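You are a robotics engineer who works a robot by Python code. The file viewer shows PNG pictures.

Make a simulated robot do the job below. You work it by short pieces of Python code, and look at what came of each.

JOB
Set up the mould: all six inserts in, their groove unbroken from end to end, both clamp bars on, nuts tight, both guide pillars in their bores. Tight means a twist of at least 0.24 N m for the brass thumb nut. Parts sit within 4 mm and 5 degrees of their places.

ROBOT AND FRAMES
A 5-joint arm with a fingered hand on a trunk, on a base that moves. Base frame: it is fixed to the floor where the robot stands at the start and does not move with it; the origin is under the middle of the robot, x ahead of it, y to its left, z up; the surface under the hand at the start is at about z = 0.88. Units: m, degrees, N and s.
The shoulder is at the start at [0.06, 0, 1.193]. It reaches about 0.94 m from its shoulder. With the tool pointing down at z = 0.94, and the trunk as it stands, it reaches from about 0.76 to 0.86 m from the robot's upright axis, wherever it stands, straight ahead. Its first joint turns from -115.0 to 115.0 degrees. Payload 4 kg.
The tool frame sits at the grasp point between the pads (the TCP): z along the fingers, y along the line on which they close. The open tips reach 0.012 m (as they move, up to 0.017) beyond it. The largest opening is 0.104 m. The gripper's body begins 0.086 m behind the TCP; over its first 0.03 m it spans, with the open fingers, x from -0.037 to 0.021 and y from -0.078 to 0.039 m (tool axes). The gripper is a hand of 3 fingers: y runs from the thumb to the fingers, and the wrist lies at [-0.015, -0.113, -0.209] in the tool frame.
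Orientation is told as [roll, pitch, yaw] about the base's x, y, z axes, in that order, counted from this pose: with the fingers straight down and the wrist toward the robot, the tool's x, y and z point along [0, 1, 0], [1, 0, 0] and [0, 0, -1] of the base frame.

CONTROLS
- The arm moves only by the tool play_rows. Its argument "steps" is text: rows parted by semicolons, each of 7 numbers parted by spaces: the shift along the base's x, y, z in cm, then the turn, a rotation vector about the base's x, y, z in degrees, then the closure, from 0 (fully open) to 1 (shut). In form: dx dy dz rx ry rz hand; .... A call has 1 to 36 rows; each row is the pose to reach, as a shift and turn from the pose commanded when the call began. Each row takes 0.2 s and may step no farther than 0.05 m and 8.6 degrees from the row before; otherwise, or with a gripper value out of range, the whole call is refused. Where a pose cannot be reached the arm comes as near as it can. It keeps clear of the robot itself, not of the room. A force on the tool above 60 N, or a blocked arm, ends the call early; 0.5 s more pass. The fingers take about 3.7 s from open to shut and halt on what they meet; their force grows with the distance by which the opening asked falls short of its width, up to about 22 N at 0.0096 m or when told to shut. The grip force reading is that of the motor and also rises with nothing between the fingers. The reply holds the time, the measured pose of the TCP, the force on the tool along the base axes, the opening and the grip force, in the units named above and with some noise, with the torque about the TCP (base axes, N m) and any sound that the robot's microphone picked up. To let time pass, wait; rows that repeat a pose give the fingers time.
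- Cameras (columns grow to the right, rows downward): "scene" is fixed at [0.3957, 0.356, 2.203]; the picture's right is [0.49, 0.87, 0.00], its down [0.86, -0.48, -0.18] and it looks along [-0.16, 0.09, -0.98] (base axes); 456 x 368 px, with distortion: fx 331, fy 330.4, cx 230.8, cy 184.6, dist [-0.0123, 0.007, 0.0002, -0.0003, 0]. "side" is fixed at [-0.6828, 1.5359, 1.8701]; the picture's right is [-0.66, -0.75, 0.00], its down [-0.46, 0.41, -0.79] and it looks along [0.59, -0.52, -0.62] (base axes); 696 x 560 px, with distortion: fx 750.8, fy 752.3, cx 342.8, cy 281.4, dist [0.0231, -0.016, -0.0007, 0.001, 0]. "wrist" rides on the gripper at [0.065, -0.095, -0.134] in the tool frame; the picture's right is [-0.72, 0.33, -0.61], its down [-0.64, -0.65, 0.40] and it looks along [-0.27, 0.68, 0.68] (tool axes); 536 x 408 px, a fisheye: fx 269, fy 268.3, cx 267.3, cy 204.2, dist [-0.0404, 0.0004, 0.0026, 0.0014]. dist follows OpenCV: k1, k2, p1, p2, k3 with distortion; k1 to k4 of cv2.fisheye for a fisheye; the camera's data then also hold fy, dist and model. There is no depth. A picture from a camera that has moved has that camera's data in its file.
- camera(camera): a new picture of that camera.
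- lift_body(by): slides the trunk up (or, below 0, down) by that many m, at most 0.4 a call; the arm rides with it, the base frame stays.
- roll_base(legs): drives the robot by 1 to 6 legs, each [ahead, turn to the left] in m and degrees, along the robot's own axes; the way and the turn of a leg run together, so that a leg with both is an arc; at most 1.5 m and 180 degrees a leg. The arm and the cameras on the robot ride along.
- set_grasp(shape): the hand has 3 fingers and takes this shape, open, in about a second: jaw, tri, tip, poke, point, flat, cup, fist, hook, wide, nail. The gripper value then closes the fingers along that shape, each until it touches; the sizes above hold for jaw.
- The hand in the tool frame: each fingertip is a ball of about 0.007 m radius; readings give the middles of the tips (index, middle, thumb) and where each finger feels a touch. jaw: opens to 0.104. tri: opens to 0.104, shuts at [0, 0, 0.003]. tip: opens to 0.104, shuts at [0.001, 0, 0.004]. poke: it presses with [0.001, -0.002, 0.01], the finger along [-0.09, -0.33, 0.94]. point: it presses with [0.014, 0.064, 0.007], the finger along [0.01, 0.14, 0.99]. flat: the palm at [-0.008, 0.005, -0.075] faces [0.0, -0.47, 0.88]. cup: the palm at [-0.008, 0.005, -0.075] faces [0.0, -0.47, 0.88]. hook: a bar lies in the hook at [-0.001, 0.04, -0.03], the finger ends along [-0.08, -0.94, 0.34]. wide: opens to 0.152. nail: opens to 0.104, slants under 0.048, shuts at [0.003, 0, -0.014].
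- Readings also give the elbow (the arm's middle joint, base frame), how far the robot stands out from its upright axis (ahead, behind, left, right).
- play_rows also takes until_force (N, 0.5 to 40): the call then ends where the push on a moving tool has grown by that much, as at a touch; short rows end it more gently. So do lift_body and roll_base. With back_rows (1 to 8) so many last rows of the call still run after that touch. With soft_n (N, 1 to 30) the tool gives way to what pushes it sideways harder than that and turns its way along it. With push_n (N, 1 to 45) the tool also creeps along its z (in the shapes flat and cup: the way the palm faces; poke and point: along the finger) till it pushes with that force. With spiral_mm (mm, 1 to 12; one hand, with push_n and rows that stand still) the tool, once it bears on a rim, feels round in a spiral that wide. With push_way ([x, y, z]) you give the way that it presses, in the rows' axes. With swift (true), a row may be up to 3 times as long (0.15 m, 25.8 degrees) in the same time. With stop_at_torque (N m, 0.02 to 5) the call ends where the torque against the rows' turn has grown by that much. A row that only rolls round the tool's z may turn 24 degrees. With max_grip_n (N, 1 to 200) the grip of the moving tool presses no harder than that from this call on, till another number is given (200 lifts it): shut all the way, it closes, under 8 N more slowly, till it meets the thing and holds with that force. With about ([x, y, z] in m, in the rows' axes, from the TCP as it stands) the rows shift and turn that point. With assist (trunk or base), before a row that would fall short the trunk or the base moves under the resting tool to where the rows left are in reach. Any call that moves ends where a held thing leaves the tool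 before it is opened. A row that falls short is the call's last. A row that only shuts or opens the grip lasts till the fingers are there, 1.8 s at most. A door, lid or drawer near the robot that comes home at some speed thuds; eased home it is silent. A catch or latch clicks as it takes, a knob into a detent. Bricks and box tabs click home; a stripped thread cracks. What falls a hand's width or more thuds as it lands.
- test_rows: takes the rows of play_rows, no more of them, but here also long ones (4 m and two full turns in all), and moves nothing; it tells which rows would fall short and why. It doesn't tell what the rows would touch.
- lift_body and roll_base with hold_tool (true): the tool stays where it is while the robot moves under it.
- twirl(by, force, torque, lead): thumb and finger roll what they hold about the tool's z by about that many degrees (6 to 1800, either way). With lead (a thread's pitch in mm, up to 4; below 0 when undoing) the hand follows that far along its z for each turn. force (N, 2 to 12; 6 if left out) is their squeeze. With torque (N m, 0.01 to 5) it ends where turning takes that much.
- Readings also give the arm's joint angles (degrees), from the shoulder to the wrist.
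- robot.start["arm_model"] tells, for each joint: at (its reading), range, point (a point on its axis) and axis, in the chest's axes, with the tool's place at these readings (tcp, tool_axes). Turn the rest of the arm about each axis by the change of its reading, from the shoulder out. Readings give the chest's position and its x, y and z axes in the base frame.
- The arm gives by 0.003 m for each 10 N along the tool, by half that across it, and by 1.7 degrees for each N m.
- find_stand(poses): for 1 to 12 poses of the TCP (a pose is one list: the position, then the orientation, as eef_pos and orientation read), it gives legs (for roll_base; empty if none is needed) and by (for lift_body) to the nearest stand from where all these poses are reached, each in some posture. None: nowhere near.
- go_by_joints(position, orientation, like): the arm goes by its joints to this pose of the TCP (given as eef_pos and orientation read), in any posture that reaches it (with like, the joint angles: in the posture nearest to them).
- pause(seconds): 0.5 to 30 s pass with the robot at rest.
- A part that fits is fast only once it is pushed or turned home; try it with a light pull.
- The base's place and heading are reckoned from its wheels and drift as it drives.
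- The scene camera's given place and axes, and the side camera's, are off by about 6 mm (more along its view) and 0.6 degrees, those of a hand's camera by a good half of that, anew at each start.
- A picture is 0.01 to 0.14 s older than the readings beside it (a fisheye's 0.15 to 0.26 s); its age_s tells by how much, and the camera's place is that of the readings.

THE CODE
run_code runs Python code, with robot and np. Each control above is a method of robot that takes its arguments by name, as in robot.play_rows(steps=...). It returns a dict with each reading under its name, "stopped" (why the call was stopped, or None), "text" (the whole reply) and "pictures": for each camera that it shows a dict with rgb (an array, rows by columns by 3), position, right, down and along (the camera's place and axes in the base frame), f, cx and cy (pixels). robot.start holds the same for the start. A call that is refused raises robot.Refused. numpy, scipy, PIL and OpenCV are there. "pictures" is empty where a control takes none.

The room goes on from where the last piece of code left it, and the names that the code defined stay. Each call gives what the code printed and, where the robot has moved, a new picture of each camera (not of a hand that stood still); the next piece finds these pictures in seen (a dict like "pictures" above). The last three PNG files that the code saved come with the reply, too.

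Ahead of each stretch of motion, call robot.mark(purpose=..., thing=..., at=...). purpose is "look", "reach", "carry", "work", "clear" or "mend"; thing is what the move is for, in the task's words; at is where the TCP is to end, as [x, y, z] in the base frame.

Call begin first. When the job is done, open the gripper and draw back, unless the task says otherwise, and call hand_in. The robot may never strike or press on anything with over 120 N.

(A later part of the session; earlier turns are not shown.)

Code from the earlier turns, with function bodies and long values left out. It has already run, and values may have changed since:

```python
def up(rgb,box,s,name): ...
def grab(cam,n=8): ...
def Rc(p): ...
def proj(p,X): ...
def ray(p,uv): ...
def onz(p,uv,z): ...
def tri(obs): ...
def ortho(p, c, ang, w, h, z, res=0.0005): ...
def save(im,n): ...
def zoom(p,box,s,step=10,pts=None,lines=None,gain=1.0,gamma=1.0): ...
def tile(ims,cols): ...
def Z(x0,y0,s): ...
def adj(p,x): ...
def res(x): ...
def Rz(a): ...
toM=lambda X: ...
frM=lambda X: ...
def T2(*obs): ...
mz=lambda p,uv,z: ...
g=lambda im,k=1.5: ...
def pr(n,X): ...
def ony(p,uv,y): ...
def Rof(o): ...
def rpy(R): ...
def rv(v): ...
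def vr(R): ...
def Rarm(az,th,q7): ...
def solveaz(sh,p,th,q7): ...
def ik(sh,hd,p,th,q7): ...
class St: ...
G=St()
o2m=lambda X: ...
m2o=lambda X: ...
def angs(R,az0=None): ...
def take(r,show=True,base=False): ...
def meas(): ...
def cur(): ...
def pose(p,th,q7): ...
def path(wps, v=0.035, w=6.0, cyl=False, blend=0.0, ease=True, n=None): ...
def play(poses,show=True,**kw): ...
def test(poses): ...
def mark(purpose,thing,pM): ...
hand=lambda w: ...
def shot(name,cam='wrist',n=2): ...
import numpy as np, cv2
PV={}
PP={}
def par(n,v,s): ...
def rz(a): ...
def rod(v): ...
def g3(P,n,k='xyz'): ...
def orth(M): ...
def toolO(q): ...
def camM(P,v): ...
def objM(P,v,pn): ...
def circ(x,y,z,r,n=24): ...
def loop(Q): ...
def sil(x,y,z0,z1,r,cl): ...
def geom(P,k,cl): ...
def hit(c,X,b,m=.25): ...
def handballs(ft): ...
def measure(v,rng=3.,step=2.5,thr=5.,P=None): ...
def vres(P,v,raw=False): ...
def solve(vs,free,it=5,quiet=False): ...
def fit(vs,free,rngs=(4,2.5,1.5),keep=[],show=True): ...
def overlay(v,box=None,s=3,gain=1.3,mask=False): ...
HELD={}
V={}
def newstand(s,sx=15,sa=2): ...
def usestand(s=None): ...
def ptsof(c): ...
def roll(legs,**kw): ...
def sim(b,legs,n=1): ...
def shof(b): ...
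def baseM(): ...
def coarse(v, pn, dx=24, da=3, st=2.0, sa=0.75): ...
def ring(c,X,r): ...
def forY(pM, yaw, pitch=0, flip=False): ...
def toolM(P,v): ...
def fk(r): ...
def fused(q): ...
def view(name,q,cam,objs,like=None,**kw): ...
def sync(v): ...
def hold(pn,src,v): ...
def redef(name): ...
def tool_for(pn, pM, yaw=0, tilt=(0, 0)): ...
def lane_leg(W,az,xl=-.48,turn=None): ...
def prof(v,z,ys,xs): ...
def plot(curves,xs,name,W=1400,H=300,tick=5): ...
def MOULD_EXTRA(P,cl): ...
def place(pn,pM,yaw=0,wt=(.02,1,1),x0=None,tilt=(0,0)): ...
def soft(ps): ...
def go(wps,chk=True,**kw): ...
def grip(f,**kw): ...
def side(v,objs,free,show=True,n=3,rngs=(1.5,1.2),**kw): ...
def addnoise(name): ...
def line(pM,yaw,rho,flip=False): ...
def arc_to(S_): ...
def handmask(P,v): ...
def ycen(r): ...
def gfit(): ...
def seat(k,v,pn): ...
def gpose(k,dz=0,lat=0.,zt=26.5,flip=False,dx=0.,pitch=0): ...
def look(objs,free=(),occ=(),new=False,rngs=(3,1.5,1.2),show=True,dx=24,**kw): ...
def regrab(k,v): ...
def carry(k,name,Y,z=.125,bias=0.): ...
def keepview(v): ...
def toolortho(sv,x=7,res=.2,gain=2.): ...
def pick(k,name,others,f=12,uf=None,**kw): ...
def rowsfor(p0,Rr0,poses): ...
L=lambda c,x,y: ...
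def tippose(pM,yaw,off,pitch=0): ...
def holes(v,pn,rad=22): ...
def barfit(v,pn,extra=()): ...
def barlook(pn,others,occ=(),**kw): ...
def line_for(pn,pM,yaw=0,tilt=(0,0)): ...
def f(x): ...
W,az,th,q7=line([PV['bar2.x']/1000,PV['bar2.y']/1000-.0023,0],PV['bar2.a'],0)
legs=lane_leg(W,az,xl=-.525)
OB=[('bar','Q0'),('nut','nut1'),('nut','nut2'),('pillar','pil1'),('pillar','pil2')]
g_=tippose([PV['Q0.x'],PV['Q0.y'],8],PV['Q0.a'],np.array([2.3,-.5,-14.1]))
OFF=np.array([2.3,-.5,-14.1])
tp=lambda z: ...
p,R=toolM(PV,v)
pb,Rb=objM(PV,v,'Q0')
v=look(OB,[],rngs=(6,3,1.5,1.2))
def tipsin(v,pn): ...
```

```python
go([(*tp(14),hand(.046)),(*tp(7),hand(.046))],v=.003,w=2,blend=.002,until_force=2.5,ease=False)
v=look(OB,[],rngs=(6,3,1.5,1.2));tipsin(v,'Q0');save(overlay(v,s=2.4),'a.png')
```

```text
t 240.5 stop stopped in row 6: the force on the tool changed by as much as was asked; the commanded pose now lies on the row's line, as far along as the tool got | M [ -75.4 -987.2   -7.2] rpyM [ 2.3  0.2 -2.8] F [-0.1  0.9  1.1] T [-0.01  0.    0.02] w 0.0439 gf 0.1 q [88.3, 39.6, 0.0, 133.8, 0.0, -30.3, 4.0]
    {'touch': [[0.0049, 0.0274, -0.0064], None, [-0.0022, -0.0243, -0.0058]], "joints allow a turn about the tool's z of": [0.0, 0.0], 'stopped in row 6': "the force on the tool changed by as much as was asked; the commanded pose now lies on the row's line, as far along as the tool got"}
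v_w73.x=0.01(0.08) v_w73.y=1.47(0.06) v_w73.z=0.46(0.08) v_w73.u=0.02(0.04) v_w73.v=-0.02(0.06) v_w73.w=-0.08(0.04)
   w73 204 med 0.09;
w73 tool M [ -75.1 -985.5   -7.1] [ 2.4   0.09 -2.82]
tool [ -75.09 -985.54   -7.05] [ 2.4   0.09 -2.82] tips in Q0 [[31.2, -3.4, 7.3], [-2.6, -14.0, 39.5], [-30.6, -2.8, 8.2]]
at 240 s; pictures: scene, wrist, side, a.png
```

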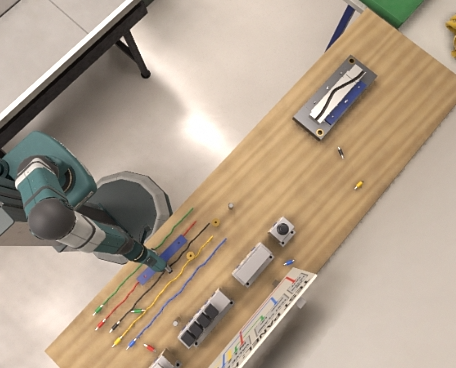

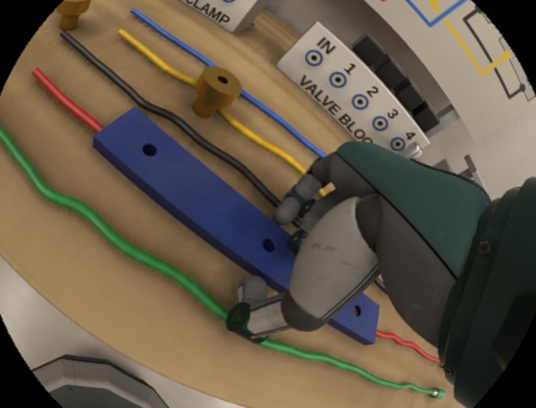

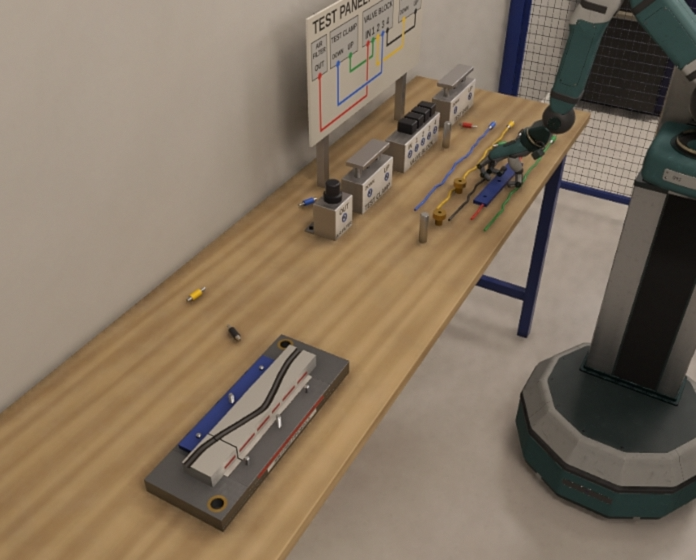

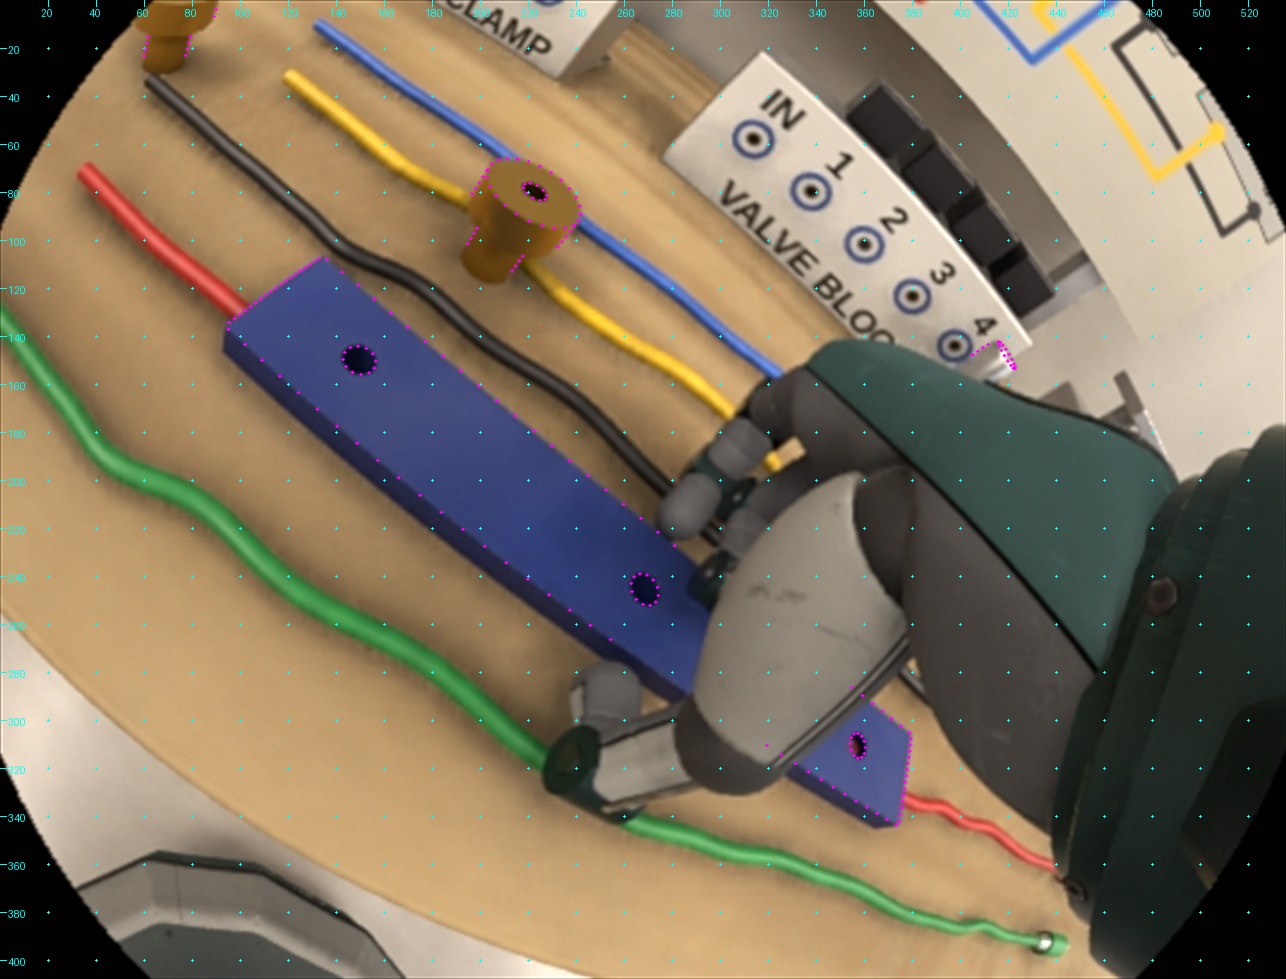

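```python
pp=G.cmd[0]+rz(-G.a)@np.array([0,.001,0])
play([(pp,G.cmd[1],hand(.046)+.02),(pp,G.cmd[1],1.0),(pp,G.cmd[1],1.0)],push_n=3,max_grip_n=9);G.lost=True
print(G.r['fingertips'])
for c,e_,s_ in zip('xyzuva',(PV['Q0.x'],PV['Q0.y'],0,0,0,PV['Q0.a']),(2,2,1,1,2,2)): par('Q1.'+c,e_,s_)
v=look([('bar','Q1')]+OB[1:],['Q1.*'],rngs=(4,3,1.5,1.2));tipsin(v,'Q1');save(overlay(v,s=2.4),'a.png')
```

```text
t 242.2 stop None | M [ -74.3 -985.6   -8.2] rpyM [ 2.5  0.1 -2.8] F [-0.9 -1.3  4.5] T [0.01 0.03 0.01] w 0.0316 gf 9.1 q [88.2, 39.8, 0.0, 133.6, 0.0, -30.3, 4.1]
    {'mean force': [1.2, 0.14, 2.27], 'touch': [[0.0007, 0.017, -0.0106], None, [0.0004, -0.0201, -0.011]], "joints allow a turn about the tool's z of": [0.0, 0.0]}
[[0.0024, 0.0219, -0.0144], [-0.0088, -0.0032, -0.0524], [0.0026, -0.0259, -0.0153]]
Q1.x=-75.43(0.27) Q1.y=-981.97(0.17) Q1.z=-0.15(0.29) Q1.u=0.06(0.12) Q1.v=-0.03(0.25) Q1.a=-2.54(0.09) v_w74.x=-0.33(0.26) v_w74.y=1.71(0.14) v_w74.z=-0.14(0.27) v_w74.u=0.02(0.08) v_w74.v=0.02(0.11) v_w74.w=-0.03(0.06)
   w74 201 med 0.1;
w74 tool M [ -74.7 -984.7   -8.4] [ 2.53  0.12 -2.79]
tool [ -74.71 -984.71   -8.37] [ 2.53  0.12 -2.79] tips in Q1 [[22.8, -1.0, 6.2], [-2.3, -13.8, 43.8], [-25.0, -0.7, 7.2]]
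at 242 s; pictures: scene, wrist, side, a.png
```

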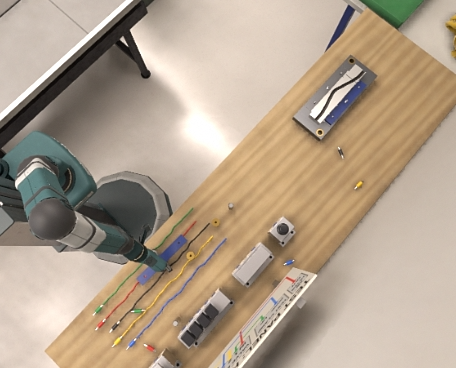

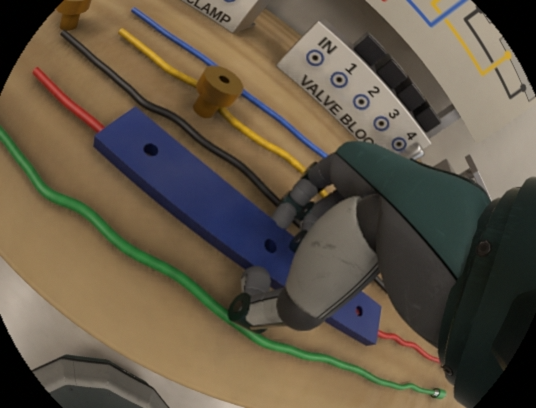

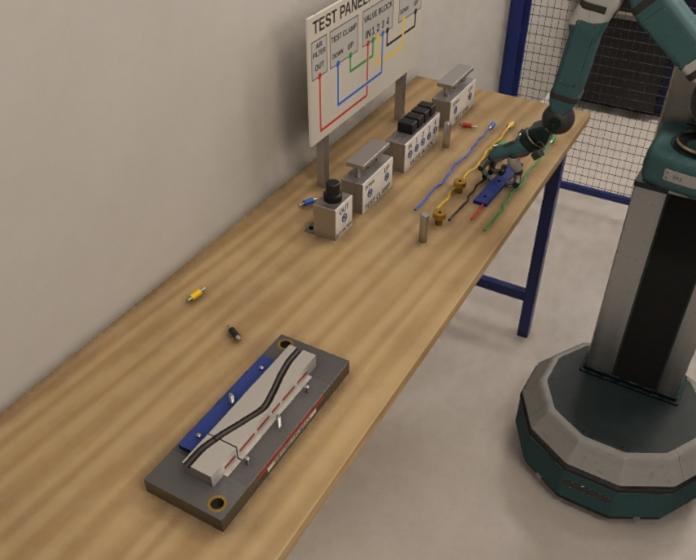

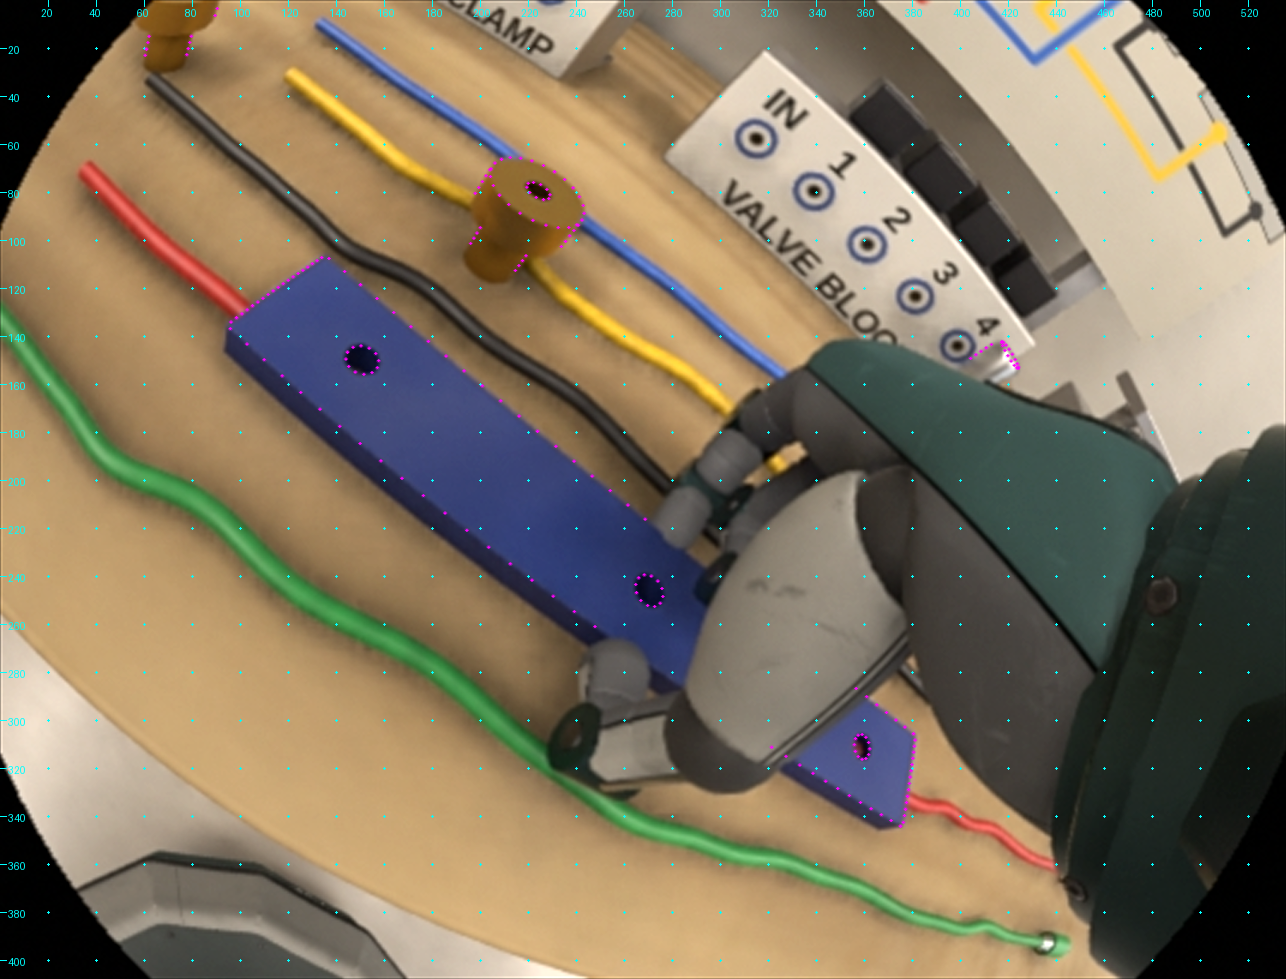

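```python
hold('Qh','Q1',v)
for c in 'uva': par('Qh.'+c,0,4)
mark('carry','front clamp bar',[-.047,-.002,.046])
p0,t0,q0=cur();g1=place('Qh',[-100,-990,52],-1,wt=(.02,1,1))
ps=[(*pose(p0+[0,0,z],t0,q0),1.) for z in(.002,.005,.009)]
c_=G.cmd;G.cmd=ps[-1][:2];ps+=path([(p0+[0,0,.03],t0,q0,1.),(*g1,1.)],v=.008,w=2,blend=.015);G.cmd=c_
if test(ps): play(soft(ps))
print(G.r['fingertips'])
v=barlook('Qh',OB[1:]);save(overlay(v,s=2.4),'a.png')
```

```text
12 rows: every row is in reach
t 244.8 stop stopped in row 12: the held thing left the tool; the commanded pose is now the measured one | M [ -98.  -993.7   42.1] rpyM [ 1.   0.1 -1.6] F [-0.3 -0.3  0.2] T [0.01 0.02 0.01] w 0.0154 gf 0.1 q [89.1, 28.5, 0.0, 140.2, 0.0, -25.6, 1.5]
    {"joints allow a turn about the tool's z of": [0.0, 0.0], 'stopped in row 12': 'the held thing left the tool; the commanded pose is now the measured one'}
[[0.0027, 0.0125, -0.0132], [-0.0095, -0.0038, -0.0491], [0.0017, -0.018, -0.0146]]
w75 tool M [ -98.  -992.6   42. ] [ 0.95  0.09 -1.63]
   held Qh [ -98.72 -989.65   50.09] [-1.52 -0.03 -1.37]
0 holes
Qh.x=-1.29(0.43) Qh.y=2.92(0.45) Qh.z=7.93(0.47) Qh.u=0.11(0.29) Qh.v=1.50(0.53) Qh.a=-0.27(0.22) v_w75.x=-0.15(0.51) v_w75.y=1.61(0.21) v_w75.z=-0.31(0.45) v_w75.u=-0.02(0.08) v_w75.v=-0.00(0.12) v_w75.w=-0.02(0.10)
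   w75 119 med 0.17;
   bar [ -99.16 -989.44   49.8 ] [-1.42  1.45 -1.67]
   tips in bar [[13.7, -0.8, 5.7], [-3.4, -14.4, 40.7], [-16.8, -1.8, 6.3]] touch []
at 245 s; pictures: scene, wrist, side, a.png
```

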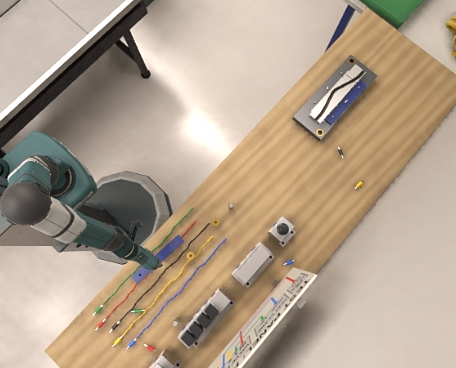

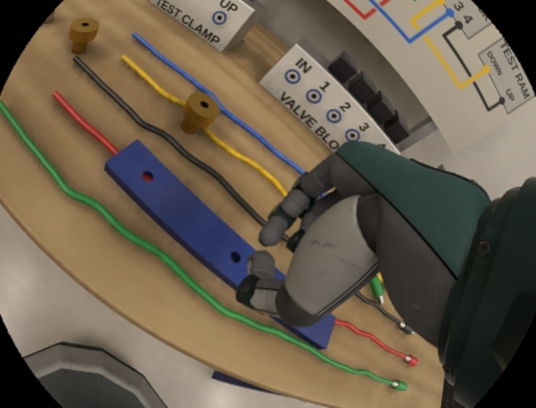

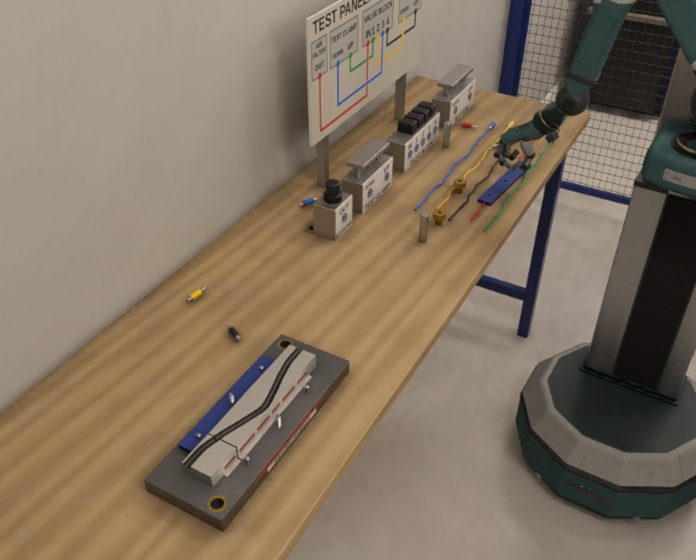

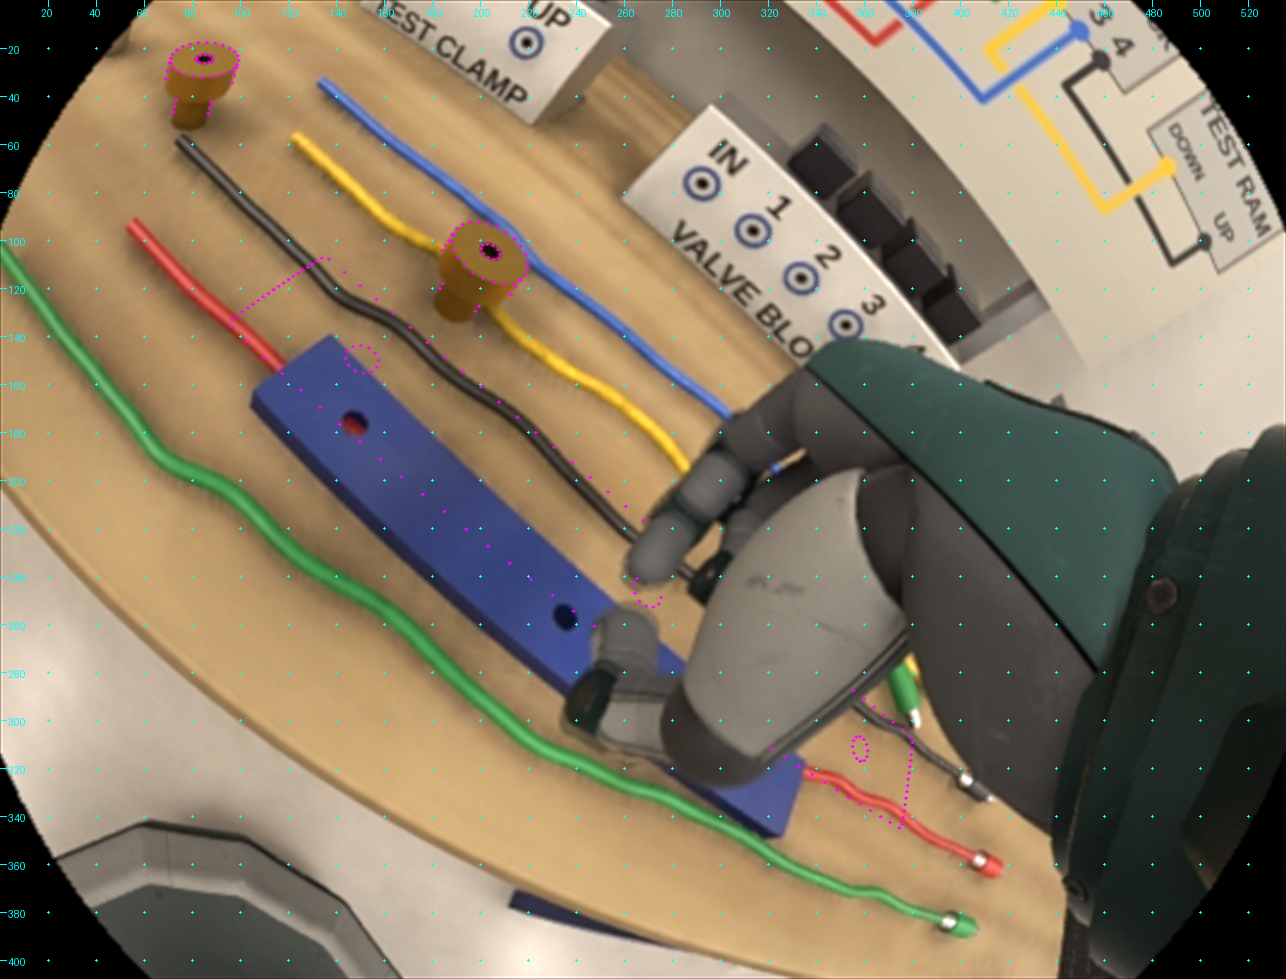

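```python
for c,e_,s_ in zip('xya',(-92,-988,-5),(10,10,5)): par('Q2.'+c,e_,s_)
G.lost=True;v=look(OB[1:],[],rngs=(3,1.5,1.2));c=camM(PV,v)
h1,h0=onz(c,[147.5,176],8),onz(c,[235,256.5],8);print(h1,h0);d=h1-h0
PV['Q2.x'],PV['Q2.y'],PV['Q2.a']=h0[0],h0[1],np.degrees(np.arctan2(-d[0],d[1]))
v['objs']=[('bar','Q2')]+OB[1:];fit([v],['Q2.*',f"v_{v['name']}.*"],(3,1.5,1.2));sync(v)
for k in HELD:
    if '_' not in k: print(k,[ (round(PP[k+'.'+c][0],2),round(PV[k+'.'+c],2)) for c in 'xyzuv'])
for r in G.log:
    if r['grasp_force']>4 and r['time']<199: print(r['time'],round(r['eef_pos'][2]*1000-881.1,1),r['force'][2],r['gripper_width'],r['grasp_force'],(np.array(r['fingertips'])*1000).round(1).tolist(),[None if t is None else (np.array(t)*1000).round(1).tolist() for t in r.get('touch',[])])
save(tile([zoom(G.pics[k],(215,190,305,335),5,step=0,gain=1.8) for k in ('w56','w57','w58','w60','w61','w63','w65','w73','w74','w75')],5),'a.png')
```

```text
v_w76.x=-0.10(0.51) v_w76.y=1.69(0.21) v_w76.z=-0.39(0.45) v_w76.u=-0.02(0.08) v_w76.v=0.00(0.12) v_w76.w=-0.01(0.10)
   w76 87 med 0.09;
w76 tool M [ -97.9 -992.5   41.9] [ 0.95  0.09 -1.62]
[ -80.3877 -901.2801    8.    ] [ -89.0527 -990.548     8.    ]
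Q2.x=-89.30(0.33) Q2.y=-990.82(0.19) Q2.a=-5.67(0.10) v_w76.x=-0.15(0.37) v_w76.y=1.69(0.20) v_w76.z=-0.32(0.14) v_w76.u=-0.03(0.05) v_w76.v=0.01(0.11) v_w76.w=-0.02(0.08)
   w76 195 med 0.08;
Fh [(-0.51, -0.88), (-2.42, -2.18), (-29.14, -29.46), (0.0, 1.8), (0.0, -0.45)]
Ch [(1.27, 1.72), (-2.6, -2.25), (-25.35, -25.5), (0.0, 0.36), (0.0, -0.65)]
Fh0 [(0.2, 0.1), (1.3, -0.03), (-30.83, -30.95), (0.0, 0.19), (0.0, -0.63)]
Ch0 [(1.79, 1.38), (-2.6, -2.62), (-25.24, -25.13), (0.0, -0.25), (0.0, 0.95)]
Ah [(-1.82, -2.87), (0.13, 0.4), (-29.8, -30.03), (0.0, -0.79), (0.0, 0.41)]
Dh [(-0.4, -1.19), (-1.23, -1.66), (-29.57, -29.8), (0.0, -0.85), (0.0, 0.5)]
Eh [(1.11, 1.19), (-1.78, -1.05), (-28.97, -29.34), (0.0, 0.68), (0.0, -0.8)]
Bh [(1.7, 1.72), (-0.19, -0.95), (-28.1, -28.34), (0.0, -0.31), (0, -0.21)]
Ph [(-1.2, -1.27), (-1.59, -2.1), (6.8, 6.18), (8, -1.6), (0, -1.87)]
Qh [(-0.84, -1.29), (2.71, 2.92), (8.22, 7.93), (0.0, 0.11), (0.0, 1.5)]
19.6 30.7 0.3 0.0479 21.8 [[6.6, 32.3, 3.4], [-10.8, 32.1, 3.5], [1.1, -32.4, 3.4]] [[5.9, 28.7, 4.4], [-11.0, 28.1, 3.1], [0.2, -28.4, 3.3]]
21.3 124.4 -2.1 0.0476 21.6 [[5.3, 32.3, 3.6], [-10.8, 32.1, 3.5], [-0.2, -32.8, 3.4]] [[5.0, 28.2, 3.6], [-10.8, 27.9, 3.7], [0.4, -27.7, 2.9]]
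26.5 124.3 -2.5 0.0473 21.5 [[5.8, 32.0, 3.3], [-11.3, 32.3, 4.2], [-1.4, -33.0, 3.4]] [[5.6, 28.0, 4.3], [-11.4, 28.0, 3.4], [-0.8, -28.0, 3.1]]
35.1 52.7 -0.5 0.05 11.8 [[5.8, 31.7, 3.9], [-11.3, 32.8, 3.5], [0.6, -34.5, 3.3]] [[5.8, 27.3, 4.0], [-10.2, 26.8, 4.5], [0.0, -28.7, 3.5]]
37.0 61.3 -2.2 0.0498 11.8 [[5.8, 31.7, 3.9], [-11.9, 32.0, 3.8], [0.6, -34.5, 3.3]] [[5.8, 27.3, 4.0], [-11.7, 26.8, 4.5], [0.3, -29.4, 2.7]]
39.5 50.1 -1.9 0.0491 12.0 [[6.1, 31.5, 4.0], [-11.9, 32.0, 3.8], [0.6, -34.5, 3.3]] [[6.1, 27.7, 3.3], [-10.9, 27.1, 4.2], [-0.5, -29.8, 3.5]]
41.4 47.4 -0.3 0.049 11.8 [[6.6, 31.2, 4.0], [-11.9, 32.0, 3.8], [0.6, -34.5, 3.3]] [[5.8, 26.9, 4.9], [-10.2, 27.2, 4.1], [0.1, -28.7, 3.2]]
53.0 24.3 0.6 0.0392 12.8 [[6.5, 26.3, 3.7], [-11.4, 26.3, 4.1], [0.3, -30.3, 3.3]] [[5.4, 20.6, 4.0], [-10.7, 21.2, 4.2], [0.1, -25.7, 3.4]]
54.6 53.7 -2.4 0.039 12.0 [[6.5, 26.3, 3.7], [-11.4, 26.3, 4.1], [1.1, -30.8, 3.5]] [[6.3, 20.5, 3.8], [-11.3, 20.9, 4.4], [1.2, -26.1, 2.6]]
58.4 125.8 -2.2 0.0398 11.9 [[6.5, 26.3, 3.7], [-9.9, 26.1, 3.9], [1.1, -30.8, 3.5]] [[5.4, 21.0, 3.4], [-9.4, 20.8, 3.9], [0.5, -26.1, 3.5]]
64.2 124.9 -2.9 0.0398 11.9 [[6.5, 26.3, 3.7], [-9.9, 26.1, 3.9], [1.1, -30.8, 3.5]] [[6.1, 20.2, 4.4], [-9.3, 20.8, 4.4], [1.1, -26.0, 3.2]]
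68.6 60.5 -3.9 0.0398 11.8 [[6.5, 26.3, 3.7], [-9.9, 26.1, 3.9], [1.1, -30.8, 3.5]] [[6.4, 20.8, 4.3], [-10.0, 21.4, 4.4], [1.6, -26.0, 3.4]]
71.1 44.2 -1.7 0.0399 11.8 [[6.5, 26.3, 3.7], [-9.9, 26.1, 3.9], [1.1, -30.8, 3.5]] [[6.4, 21.0, 4.3], [-10.5, 21.4, 4.1], [1.0, -25.8, 3.5]]
88.8 29.6 -0.8 0.0501 12.1 [[6.0, 31.0, 4.2], [-11.2, 31.1, 4.1], [-0.3, -35.3, 2.7]] [[5.3, 25.7, 4.5], [-10.5, 25.7, 3.7], [0.0, -29.4, 2.9]]
92.0 127.9 -1.4 0.0494 11.9 [[5.4, 29.3, 4.0], [-11.2, 31.1, 4.1], [-0.3, -35.3, 2.7]] [[6.2, 26.4, 4.0], [-10.7, 25.8, 4.3], [-0.3, -30.4, 3.3]]
94.6 128.2 -2.0 0.0486 12.1 [[5.4, 29.3, 4.0], [-11.2, 31.1, 4.1], [0.7, -34.9, 2.9]] [[6.2, 25.9, 3.7], [-10.6, 26.3, 3.8], [1.2, -30.0, 2.6]]
97.4 65.6 -1.4 0.0486 12.3 [[5.4, 29.3, 4.0], [-11.2, 31.1, 4.1], [0.7, -34.9, 3.1]] [[6.1, 26.2, 4.2], [-11.8, 25.8, 3.4], [-0.3, -30.1, 2.8]]
99.8 62.3 -1.3 0.0486 12.4 [[5.4, 29.3, 4.0], [-11.2, 31.1, 4.1], [0.7, -34.9, 3.1]] [[6.2, 25.7, 4.2], [-10.9, 25.5, 4.3], [0.0, -30.5, 2.9]]
102.7 49.7 -0.5 0.0486 12.1 [[7.1, 29.9, 3.3], [-11.5, 30.1, 4.3], [0.4, -36.3, 3.0]] [[6.8, 24.1, 3.6], [-12.2, 25.7, 4.0], [0.6, -30.4, 3.3]]
111.4 28.3 -0.2 0.0506 12.6 [[5.3, 31.6, 3.1], [-10.6, 33.0, 3.9], [-0.4, -34.4, 2.8]] [[5.8, 26.8, 3.0], [-12.2, 27.0, 4.2], [-0.4, -28.9, 2.5]]
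114.6 124.8 -2.2 0.0492 11.5 [[6.1, 31.0, 3.4], [-12.2, 31.6, 4.0], [-0.4, -34.4, 2.8]] [[6.8, 26.7, 3.7], [-12.0, 27.5, 4.6], [-0.2, -28.7, 2.8]]
116.8 123.1 -2.9 0.0492 11.6 [[6.1, 31.0, 3.4], [-12.2, 31.6, 4.0], [-0.4, -34.4, 2.8]] [[5.9, 26.1, 3.9], [-12.8, 27.0, 3.9], [0.3, -29.2, 3.1]]
119.2 63.3 -2.6 0.0492 11.8 [[6.1, 31.0, 3.4], [-12.2, 31.6, 4.0], [-0.4, -34.4, 2.8]] [[6.8, 27.6, 4.3], [-11.3, 27.3, 3.9], [0.4, -29.2, 2.9]]
121.4 47.8 -1.7 0.0491 11.5 [[6.1, 31.0, 3.4], [-11.4, 31.3, 3.1], [-0.4, -34.4, 2.8]] [[5.9, 27.2, 4.1], [-11.5, 27.5, 3.9], [-0.4, -29.7, 2.7]]
135.1 28.6 0.9 0.0516 11.8 [[6.1, 34.0, 3.7], [-11.2, 34.7, 3.2], [0.2, -32.0, 2.5]] [[6.6, 29.2, 2.7], [-10.7, 29.3, 2.4], [0.6, -26.2, 3.3]]
137.8 123.4 -3.1 0.0503 11.3 [[5.6, 32.9, 3.9], [-11.1, 32.9, 4.4], [0.2, -32.0, 2.5]] [[6.2, 28.6, 2.8], [-10.7, 28.1, 2.4], [0.0, -27.8, 2.9]]
141.9 123.8 -2.8 0.0503 11.7 [[5.6, 32.9, 3.9], [-11.1, 32.9, 4.4], [0.2, -32.0, 2.5]] [[6.0, 28.9, 2.8], [-11.3, 27.5, 2.7], [0.6, -28.9, 3.3]]
144.0 62.1 -2.7 0.0501 12.0 [[5.6, 32.9, 3.9], [-11.1, 32.9, 4.4], [0.2, -32.0, 2.5]] [[6.6, 27.8, 3.1], [-11.8, 29.1, 4.5], [1.0, -27.8, 3.1]]
146.9 47.5 -1.5 0.0502 12.4 [[6.7, 32.7, 4.1], [-11.7, 33.3, 2.8], [0.4, -33.1, 2.5]] [[7.2, 28.9, 3.8], [-11.1, 29.1, 2.9], [1.6, -28.2, 3.2]]
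157.1 27.3 0.4 0.0507 11.5 [[5.5, 30.5, 4.3], [-11.4, 31.7, 4.3], [-0.3, -33.8, 2.8]] [[5.4, 27.1, 4.0], [-11.2, 26.8, 4.1], [0.1, -29.1, 2.9]]
164.4 123.5 -2.9 0.0492 12.1 [[5.5, 30.5, 4.3], [-10.3, 32.1, 4.4], [-0.5, -35.4, 2.8]] [[6.2, 26.6, 4.3], [-10.3, 26.5, 4.1], [-0.4, -30.0, 3.5]]
166.0 125.4 -2.5 0.0492 11.6 [[5.5, 30.5, 4.3], [-9.4, 30.5, 3.6], [-0.5, -35.4, 2.8]] [[5.4, 25.9, 3.9], [-9.9, 26.4, 4.2], [1.0, -29.9, 3.3]]
168.6 88.2 -1.0 0.0492 11.8 [[5.5, 30.5, 4.3], [-9.4, 30.5, 3.6], [-0.5, -35.4, 2.8]] [[5.6, 25.6, 4.3], [-10.6, 26.3, 3.6], [0.4, -30.4, 3.3]]
172.2 46.5 -0.9 0.0489 12.0 [[5.5, 30.5, 4.3], [-9.4, 30.5, 3.6], [-0.5, -35.4, 2.8]] [[5.6, 25.9, 4.4], [-10.1, 25.9, 3.4], [0.9, -30.5, 2.3]]
193.2 12.0 3.7 0.0335 12.6 [[5.9, 22.0, 3.6], [-11.7, 22.4, 3.4], [-0.2, -23.2, 2.8]] [[5.6, 18.3, 4.6], [-12.7, 18.6, 6.0], [-0.6, -17.4, 2.6]]
at 245 s; pictures: none, as the robot has not moved
```

View /tmp/a.png

```text
The path /tmp/a.png does not exist. Please provide a valid path.
```

```python
import os;print(os.getcwd())
ks=('w56','w57','w58','w60','w61','w63','w65','w73','w74','w75');print([(k,G.pics[k]['r']['time']) for k in ks])
save(tile([zoom(G.pics[k],(220,190,300,335),4.6,step=0,gain=1.8) for k in ks],5),'c.png')
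```

```text
/workdir/runs/start0
[('w56', 205.1), ('w57', 207.2), ('w58', 208.6), ('w60', 212.4), ('w61', 220.5), ('w63', 223.1), ('w65', 227.2), ('w73', 240.5), ('w74', 242.2), ('w75', 244.8)]
at 245 s; pictures: c.png
```

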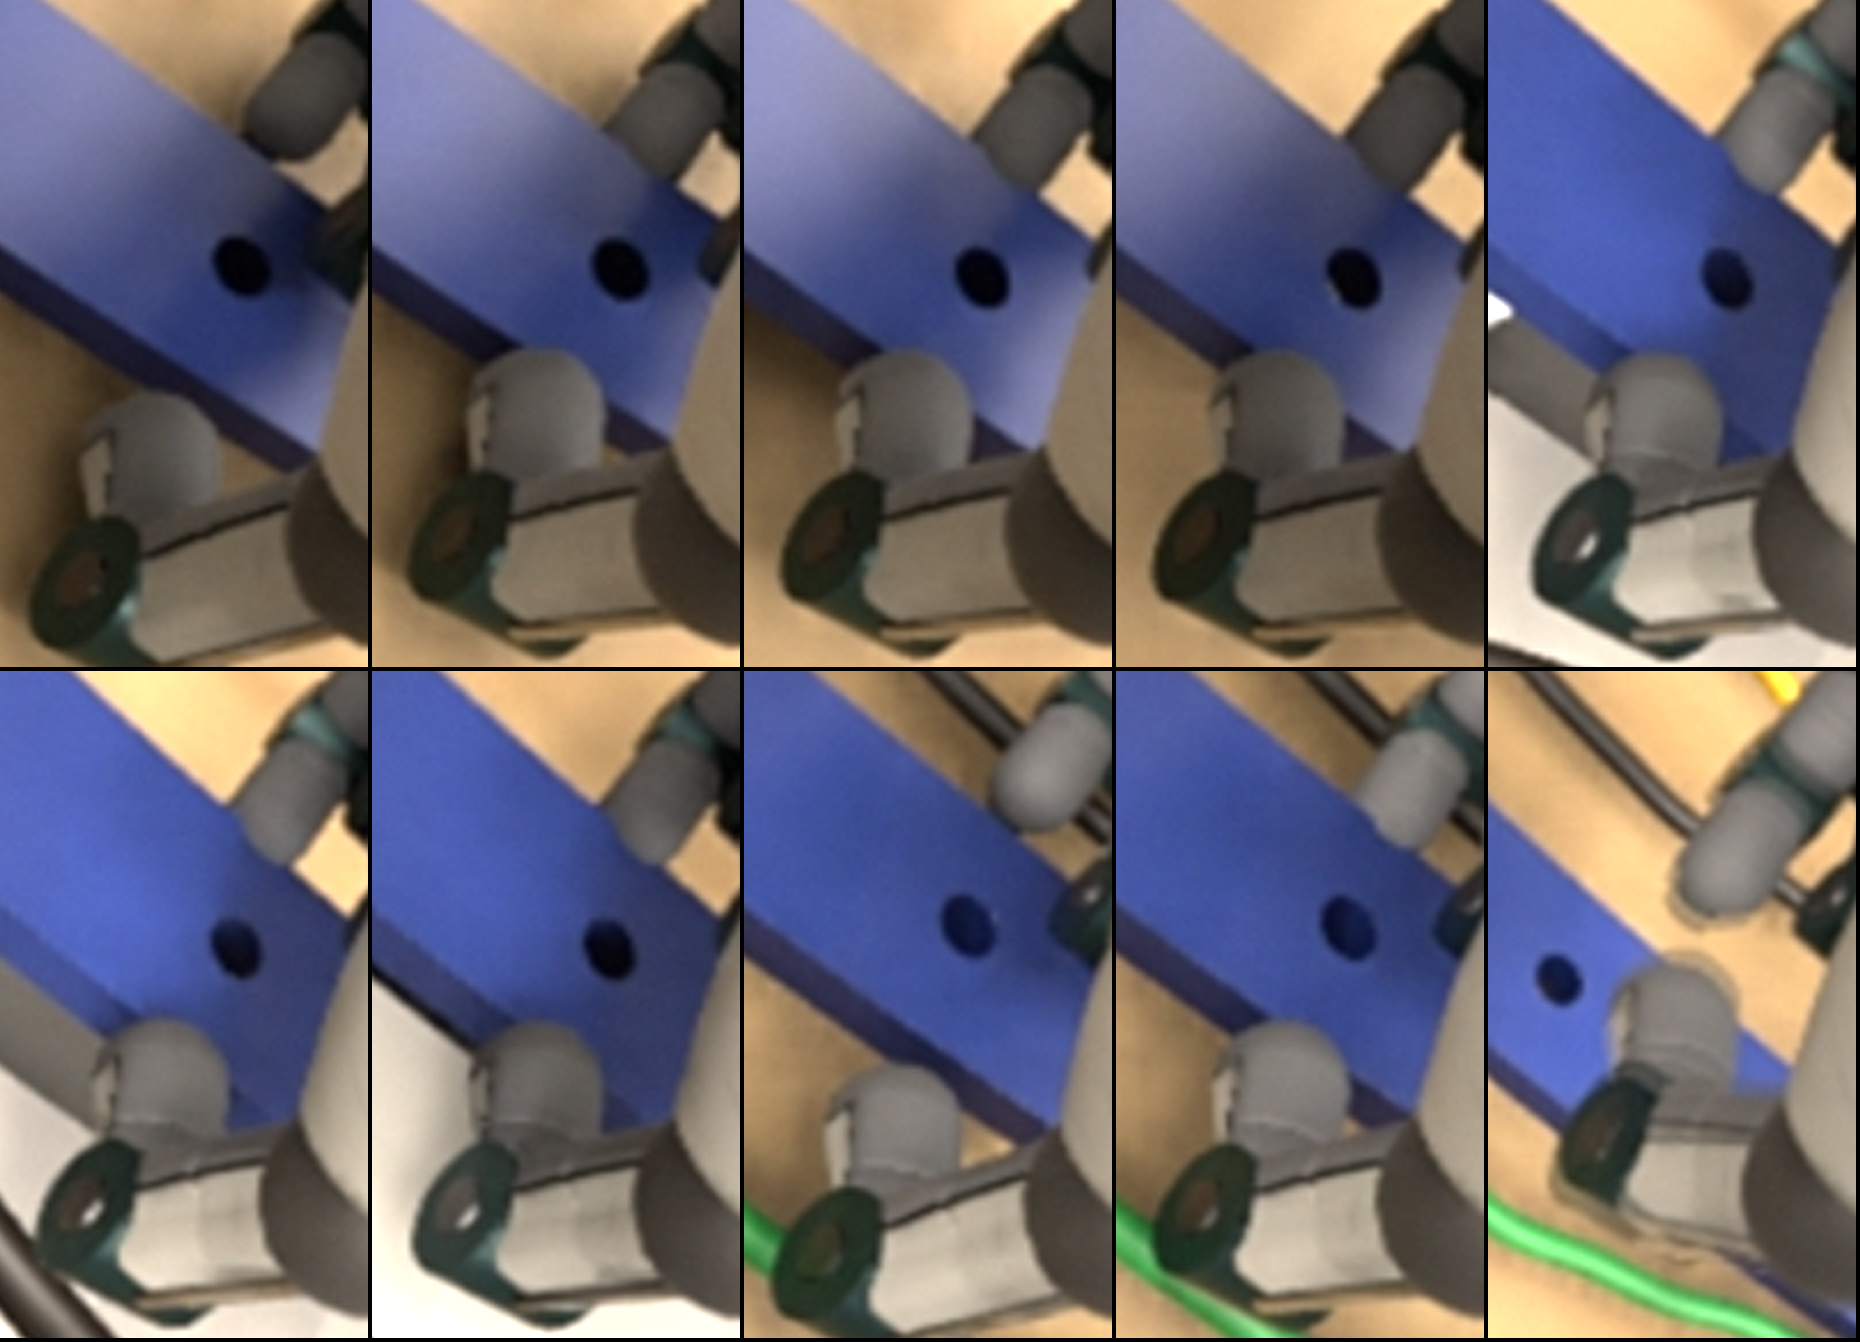

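```python
sv=view('sdx',G.pics['sdx'],'side',[('mould',None)],like=V['w68']);sv['stand']=V['w68']['stand']
save(toolortho(sv,x=5),'a.png')
```

```text
at 245 s; pictures: a.png
```

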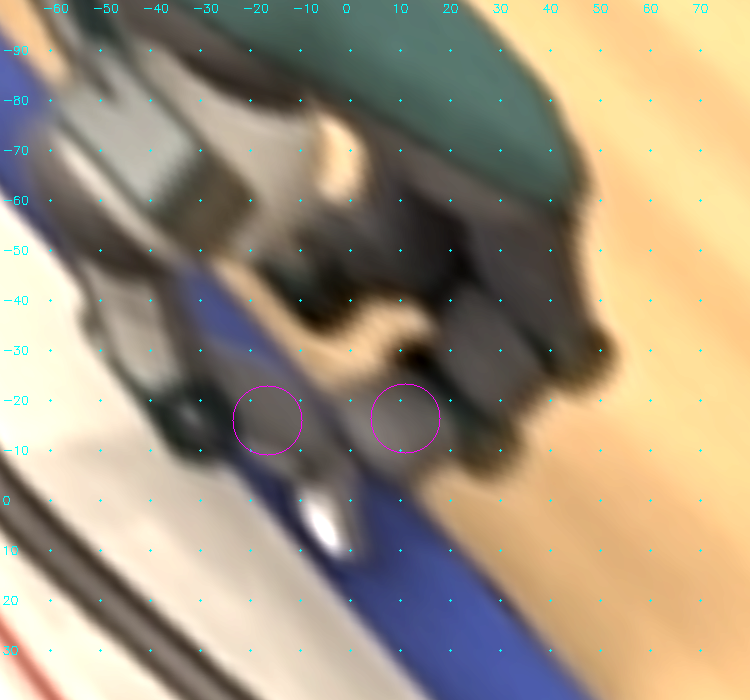

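```python
OFF=np.array([2.3,-1.,-14.1])
def tp(z):
    p,R=objM(PV,None,'Q2');return tippose(p+R@[0,68,z],PV['Q2.a'],OFF)
mark('mend','front clamp bar',o2m(tp(7)[0]))
G.h=hand(G.r['gripper_width'])
roll([[.088,0]]);OB=[('bar','Q2')]+OB[1:]
v=look(OB,[],new=True,dx=12)
print(rpy(rz(G.a)@pose(*tp(7))[1]),G.r['gripper_width'])
go([(*tp(19),hand(.046))],v=.012,w=3)
v=look(OB,[],rngs=(6,3,1.5,1.2));tipsin(v,'Q2');save(overlay(v,s=2.4),'a.png')
```

```text
t 247.0 stop None | M [ -95.7 -909.1   39.9] rpyM [ 1.   0.2 -1.7] F [-1.   0.1 -0.2] T [ 0.01 -0.01  0.  ] w 0.0002 gf 2.8 q [89.1, 28.6, 0.0, 140.2, 0.0, -25.6, 1.6]
    base M [-0.512 -0.983 88.624] shoulder M [-0.511 -0.923  0.312]
coarse sw77 [0.55 0.   2.   0.  ]
sw77.x=-96.19(0.90) sw77.y=-907.98(0.90) sw77.a=-19.21(0.13) sw77.z=0.03(0.28) v_w77.x=-0.00(0.90) v_w77.y=0.00(0.90) v_w77.z=0.28(0.31) v_w77.u=0.05(0.04) v_w77.v=-0.04(0.10) v_w77.w=0.00(0.13)
   w77 223 med 0.08;
w77 tool M [ -95.9 -908.3   42. ] [ 1.01  0.11 -1.65]
[ 2.2265  0.     -5.6749] 0.0002
t 248.9 stop None | M [ -83.3 -923.9    4.4] rpyM [ 2.1  0.  -5.4] F [-0.8  0.2 -0.4] T [-0.   -0.01 -0.06] w 0.0461 gf 0.2 q [91.3, 36.9, 0.0, 136.3, 0.0, -30.3, 3.5]
    {"joints allow a turn about the tool's z of": [0.0, 0.0]}
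    meas-cmd mm [-1.8  0.5 -0.4] deg [-0.12 -0.03  0.26]
v_w78.x=0.22(0.08) v_w78.y=1.39(0.06) v_w78.z=0.36(0.10) v_w78.u=0.06(0.03) v_w78.v=-0.01(0.09) v_w78.w=0.00(0.03)
   w78 211 med 0.08;
w78 tool M [ -83.1 -922.7    5. ] [ 2.17 -0.03 -5.44]
tool [ -83.11 -922.7     5.01] [ 2.17 -0.03 -5.44] tips in Q2 [[30.0, 69.4, 19.4], [-3.4, 57.6, 51.8], [-31.2, 69.4, 19.8]]
at 249 s; pictures: scene, wrist, side, a.png
```

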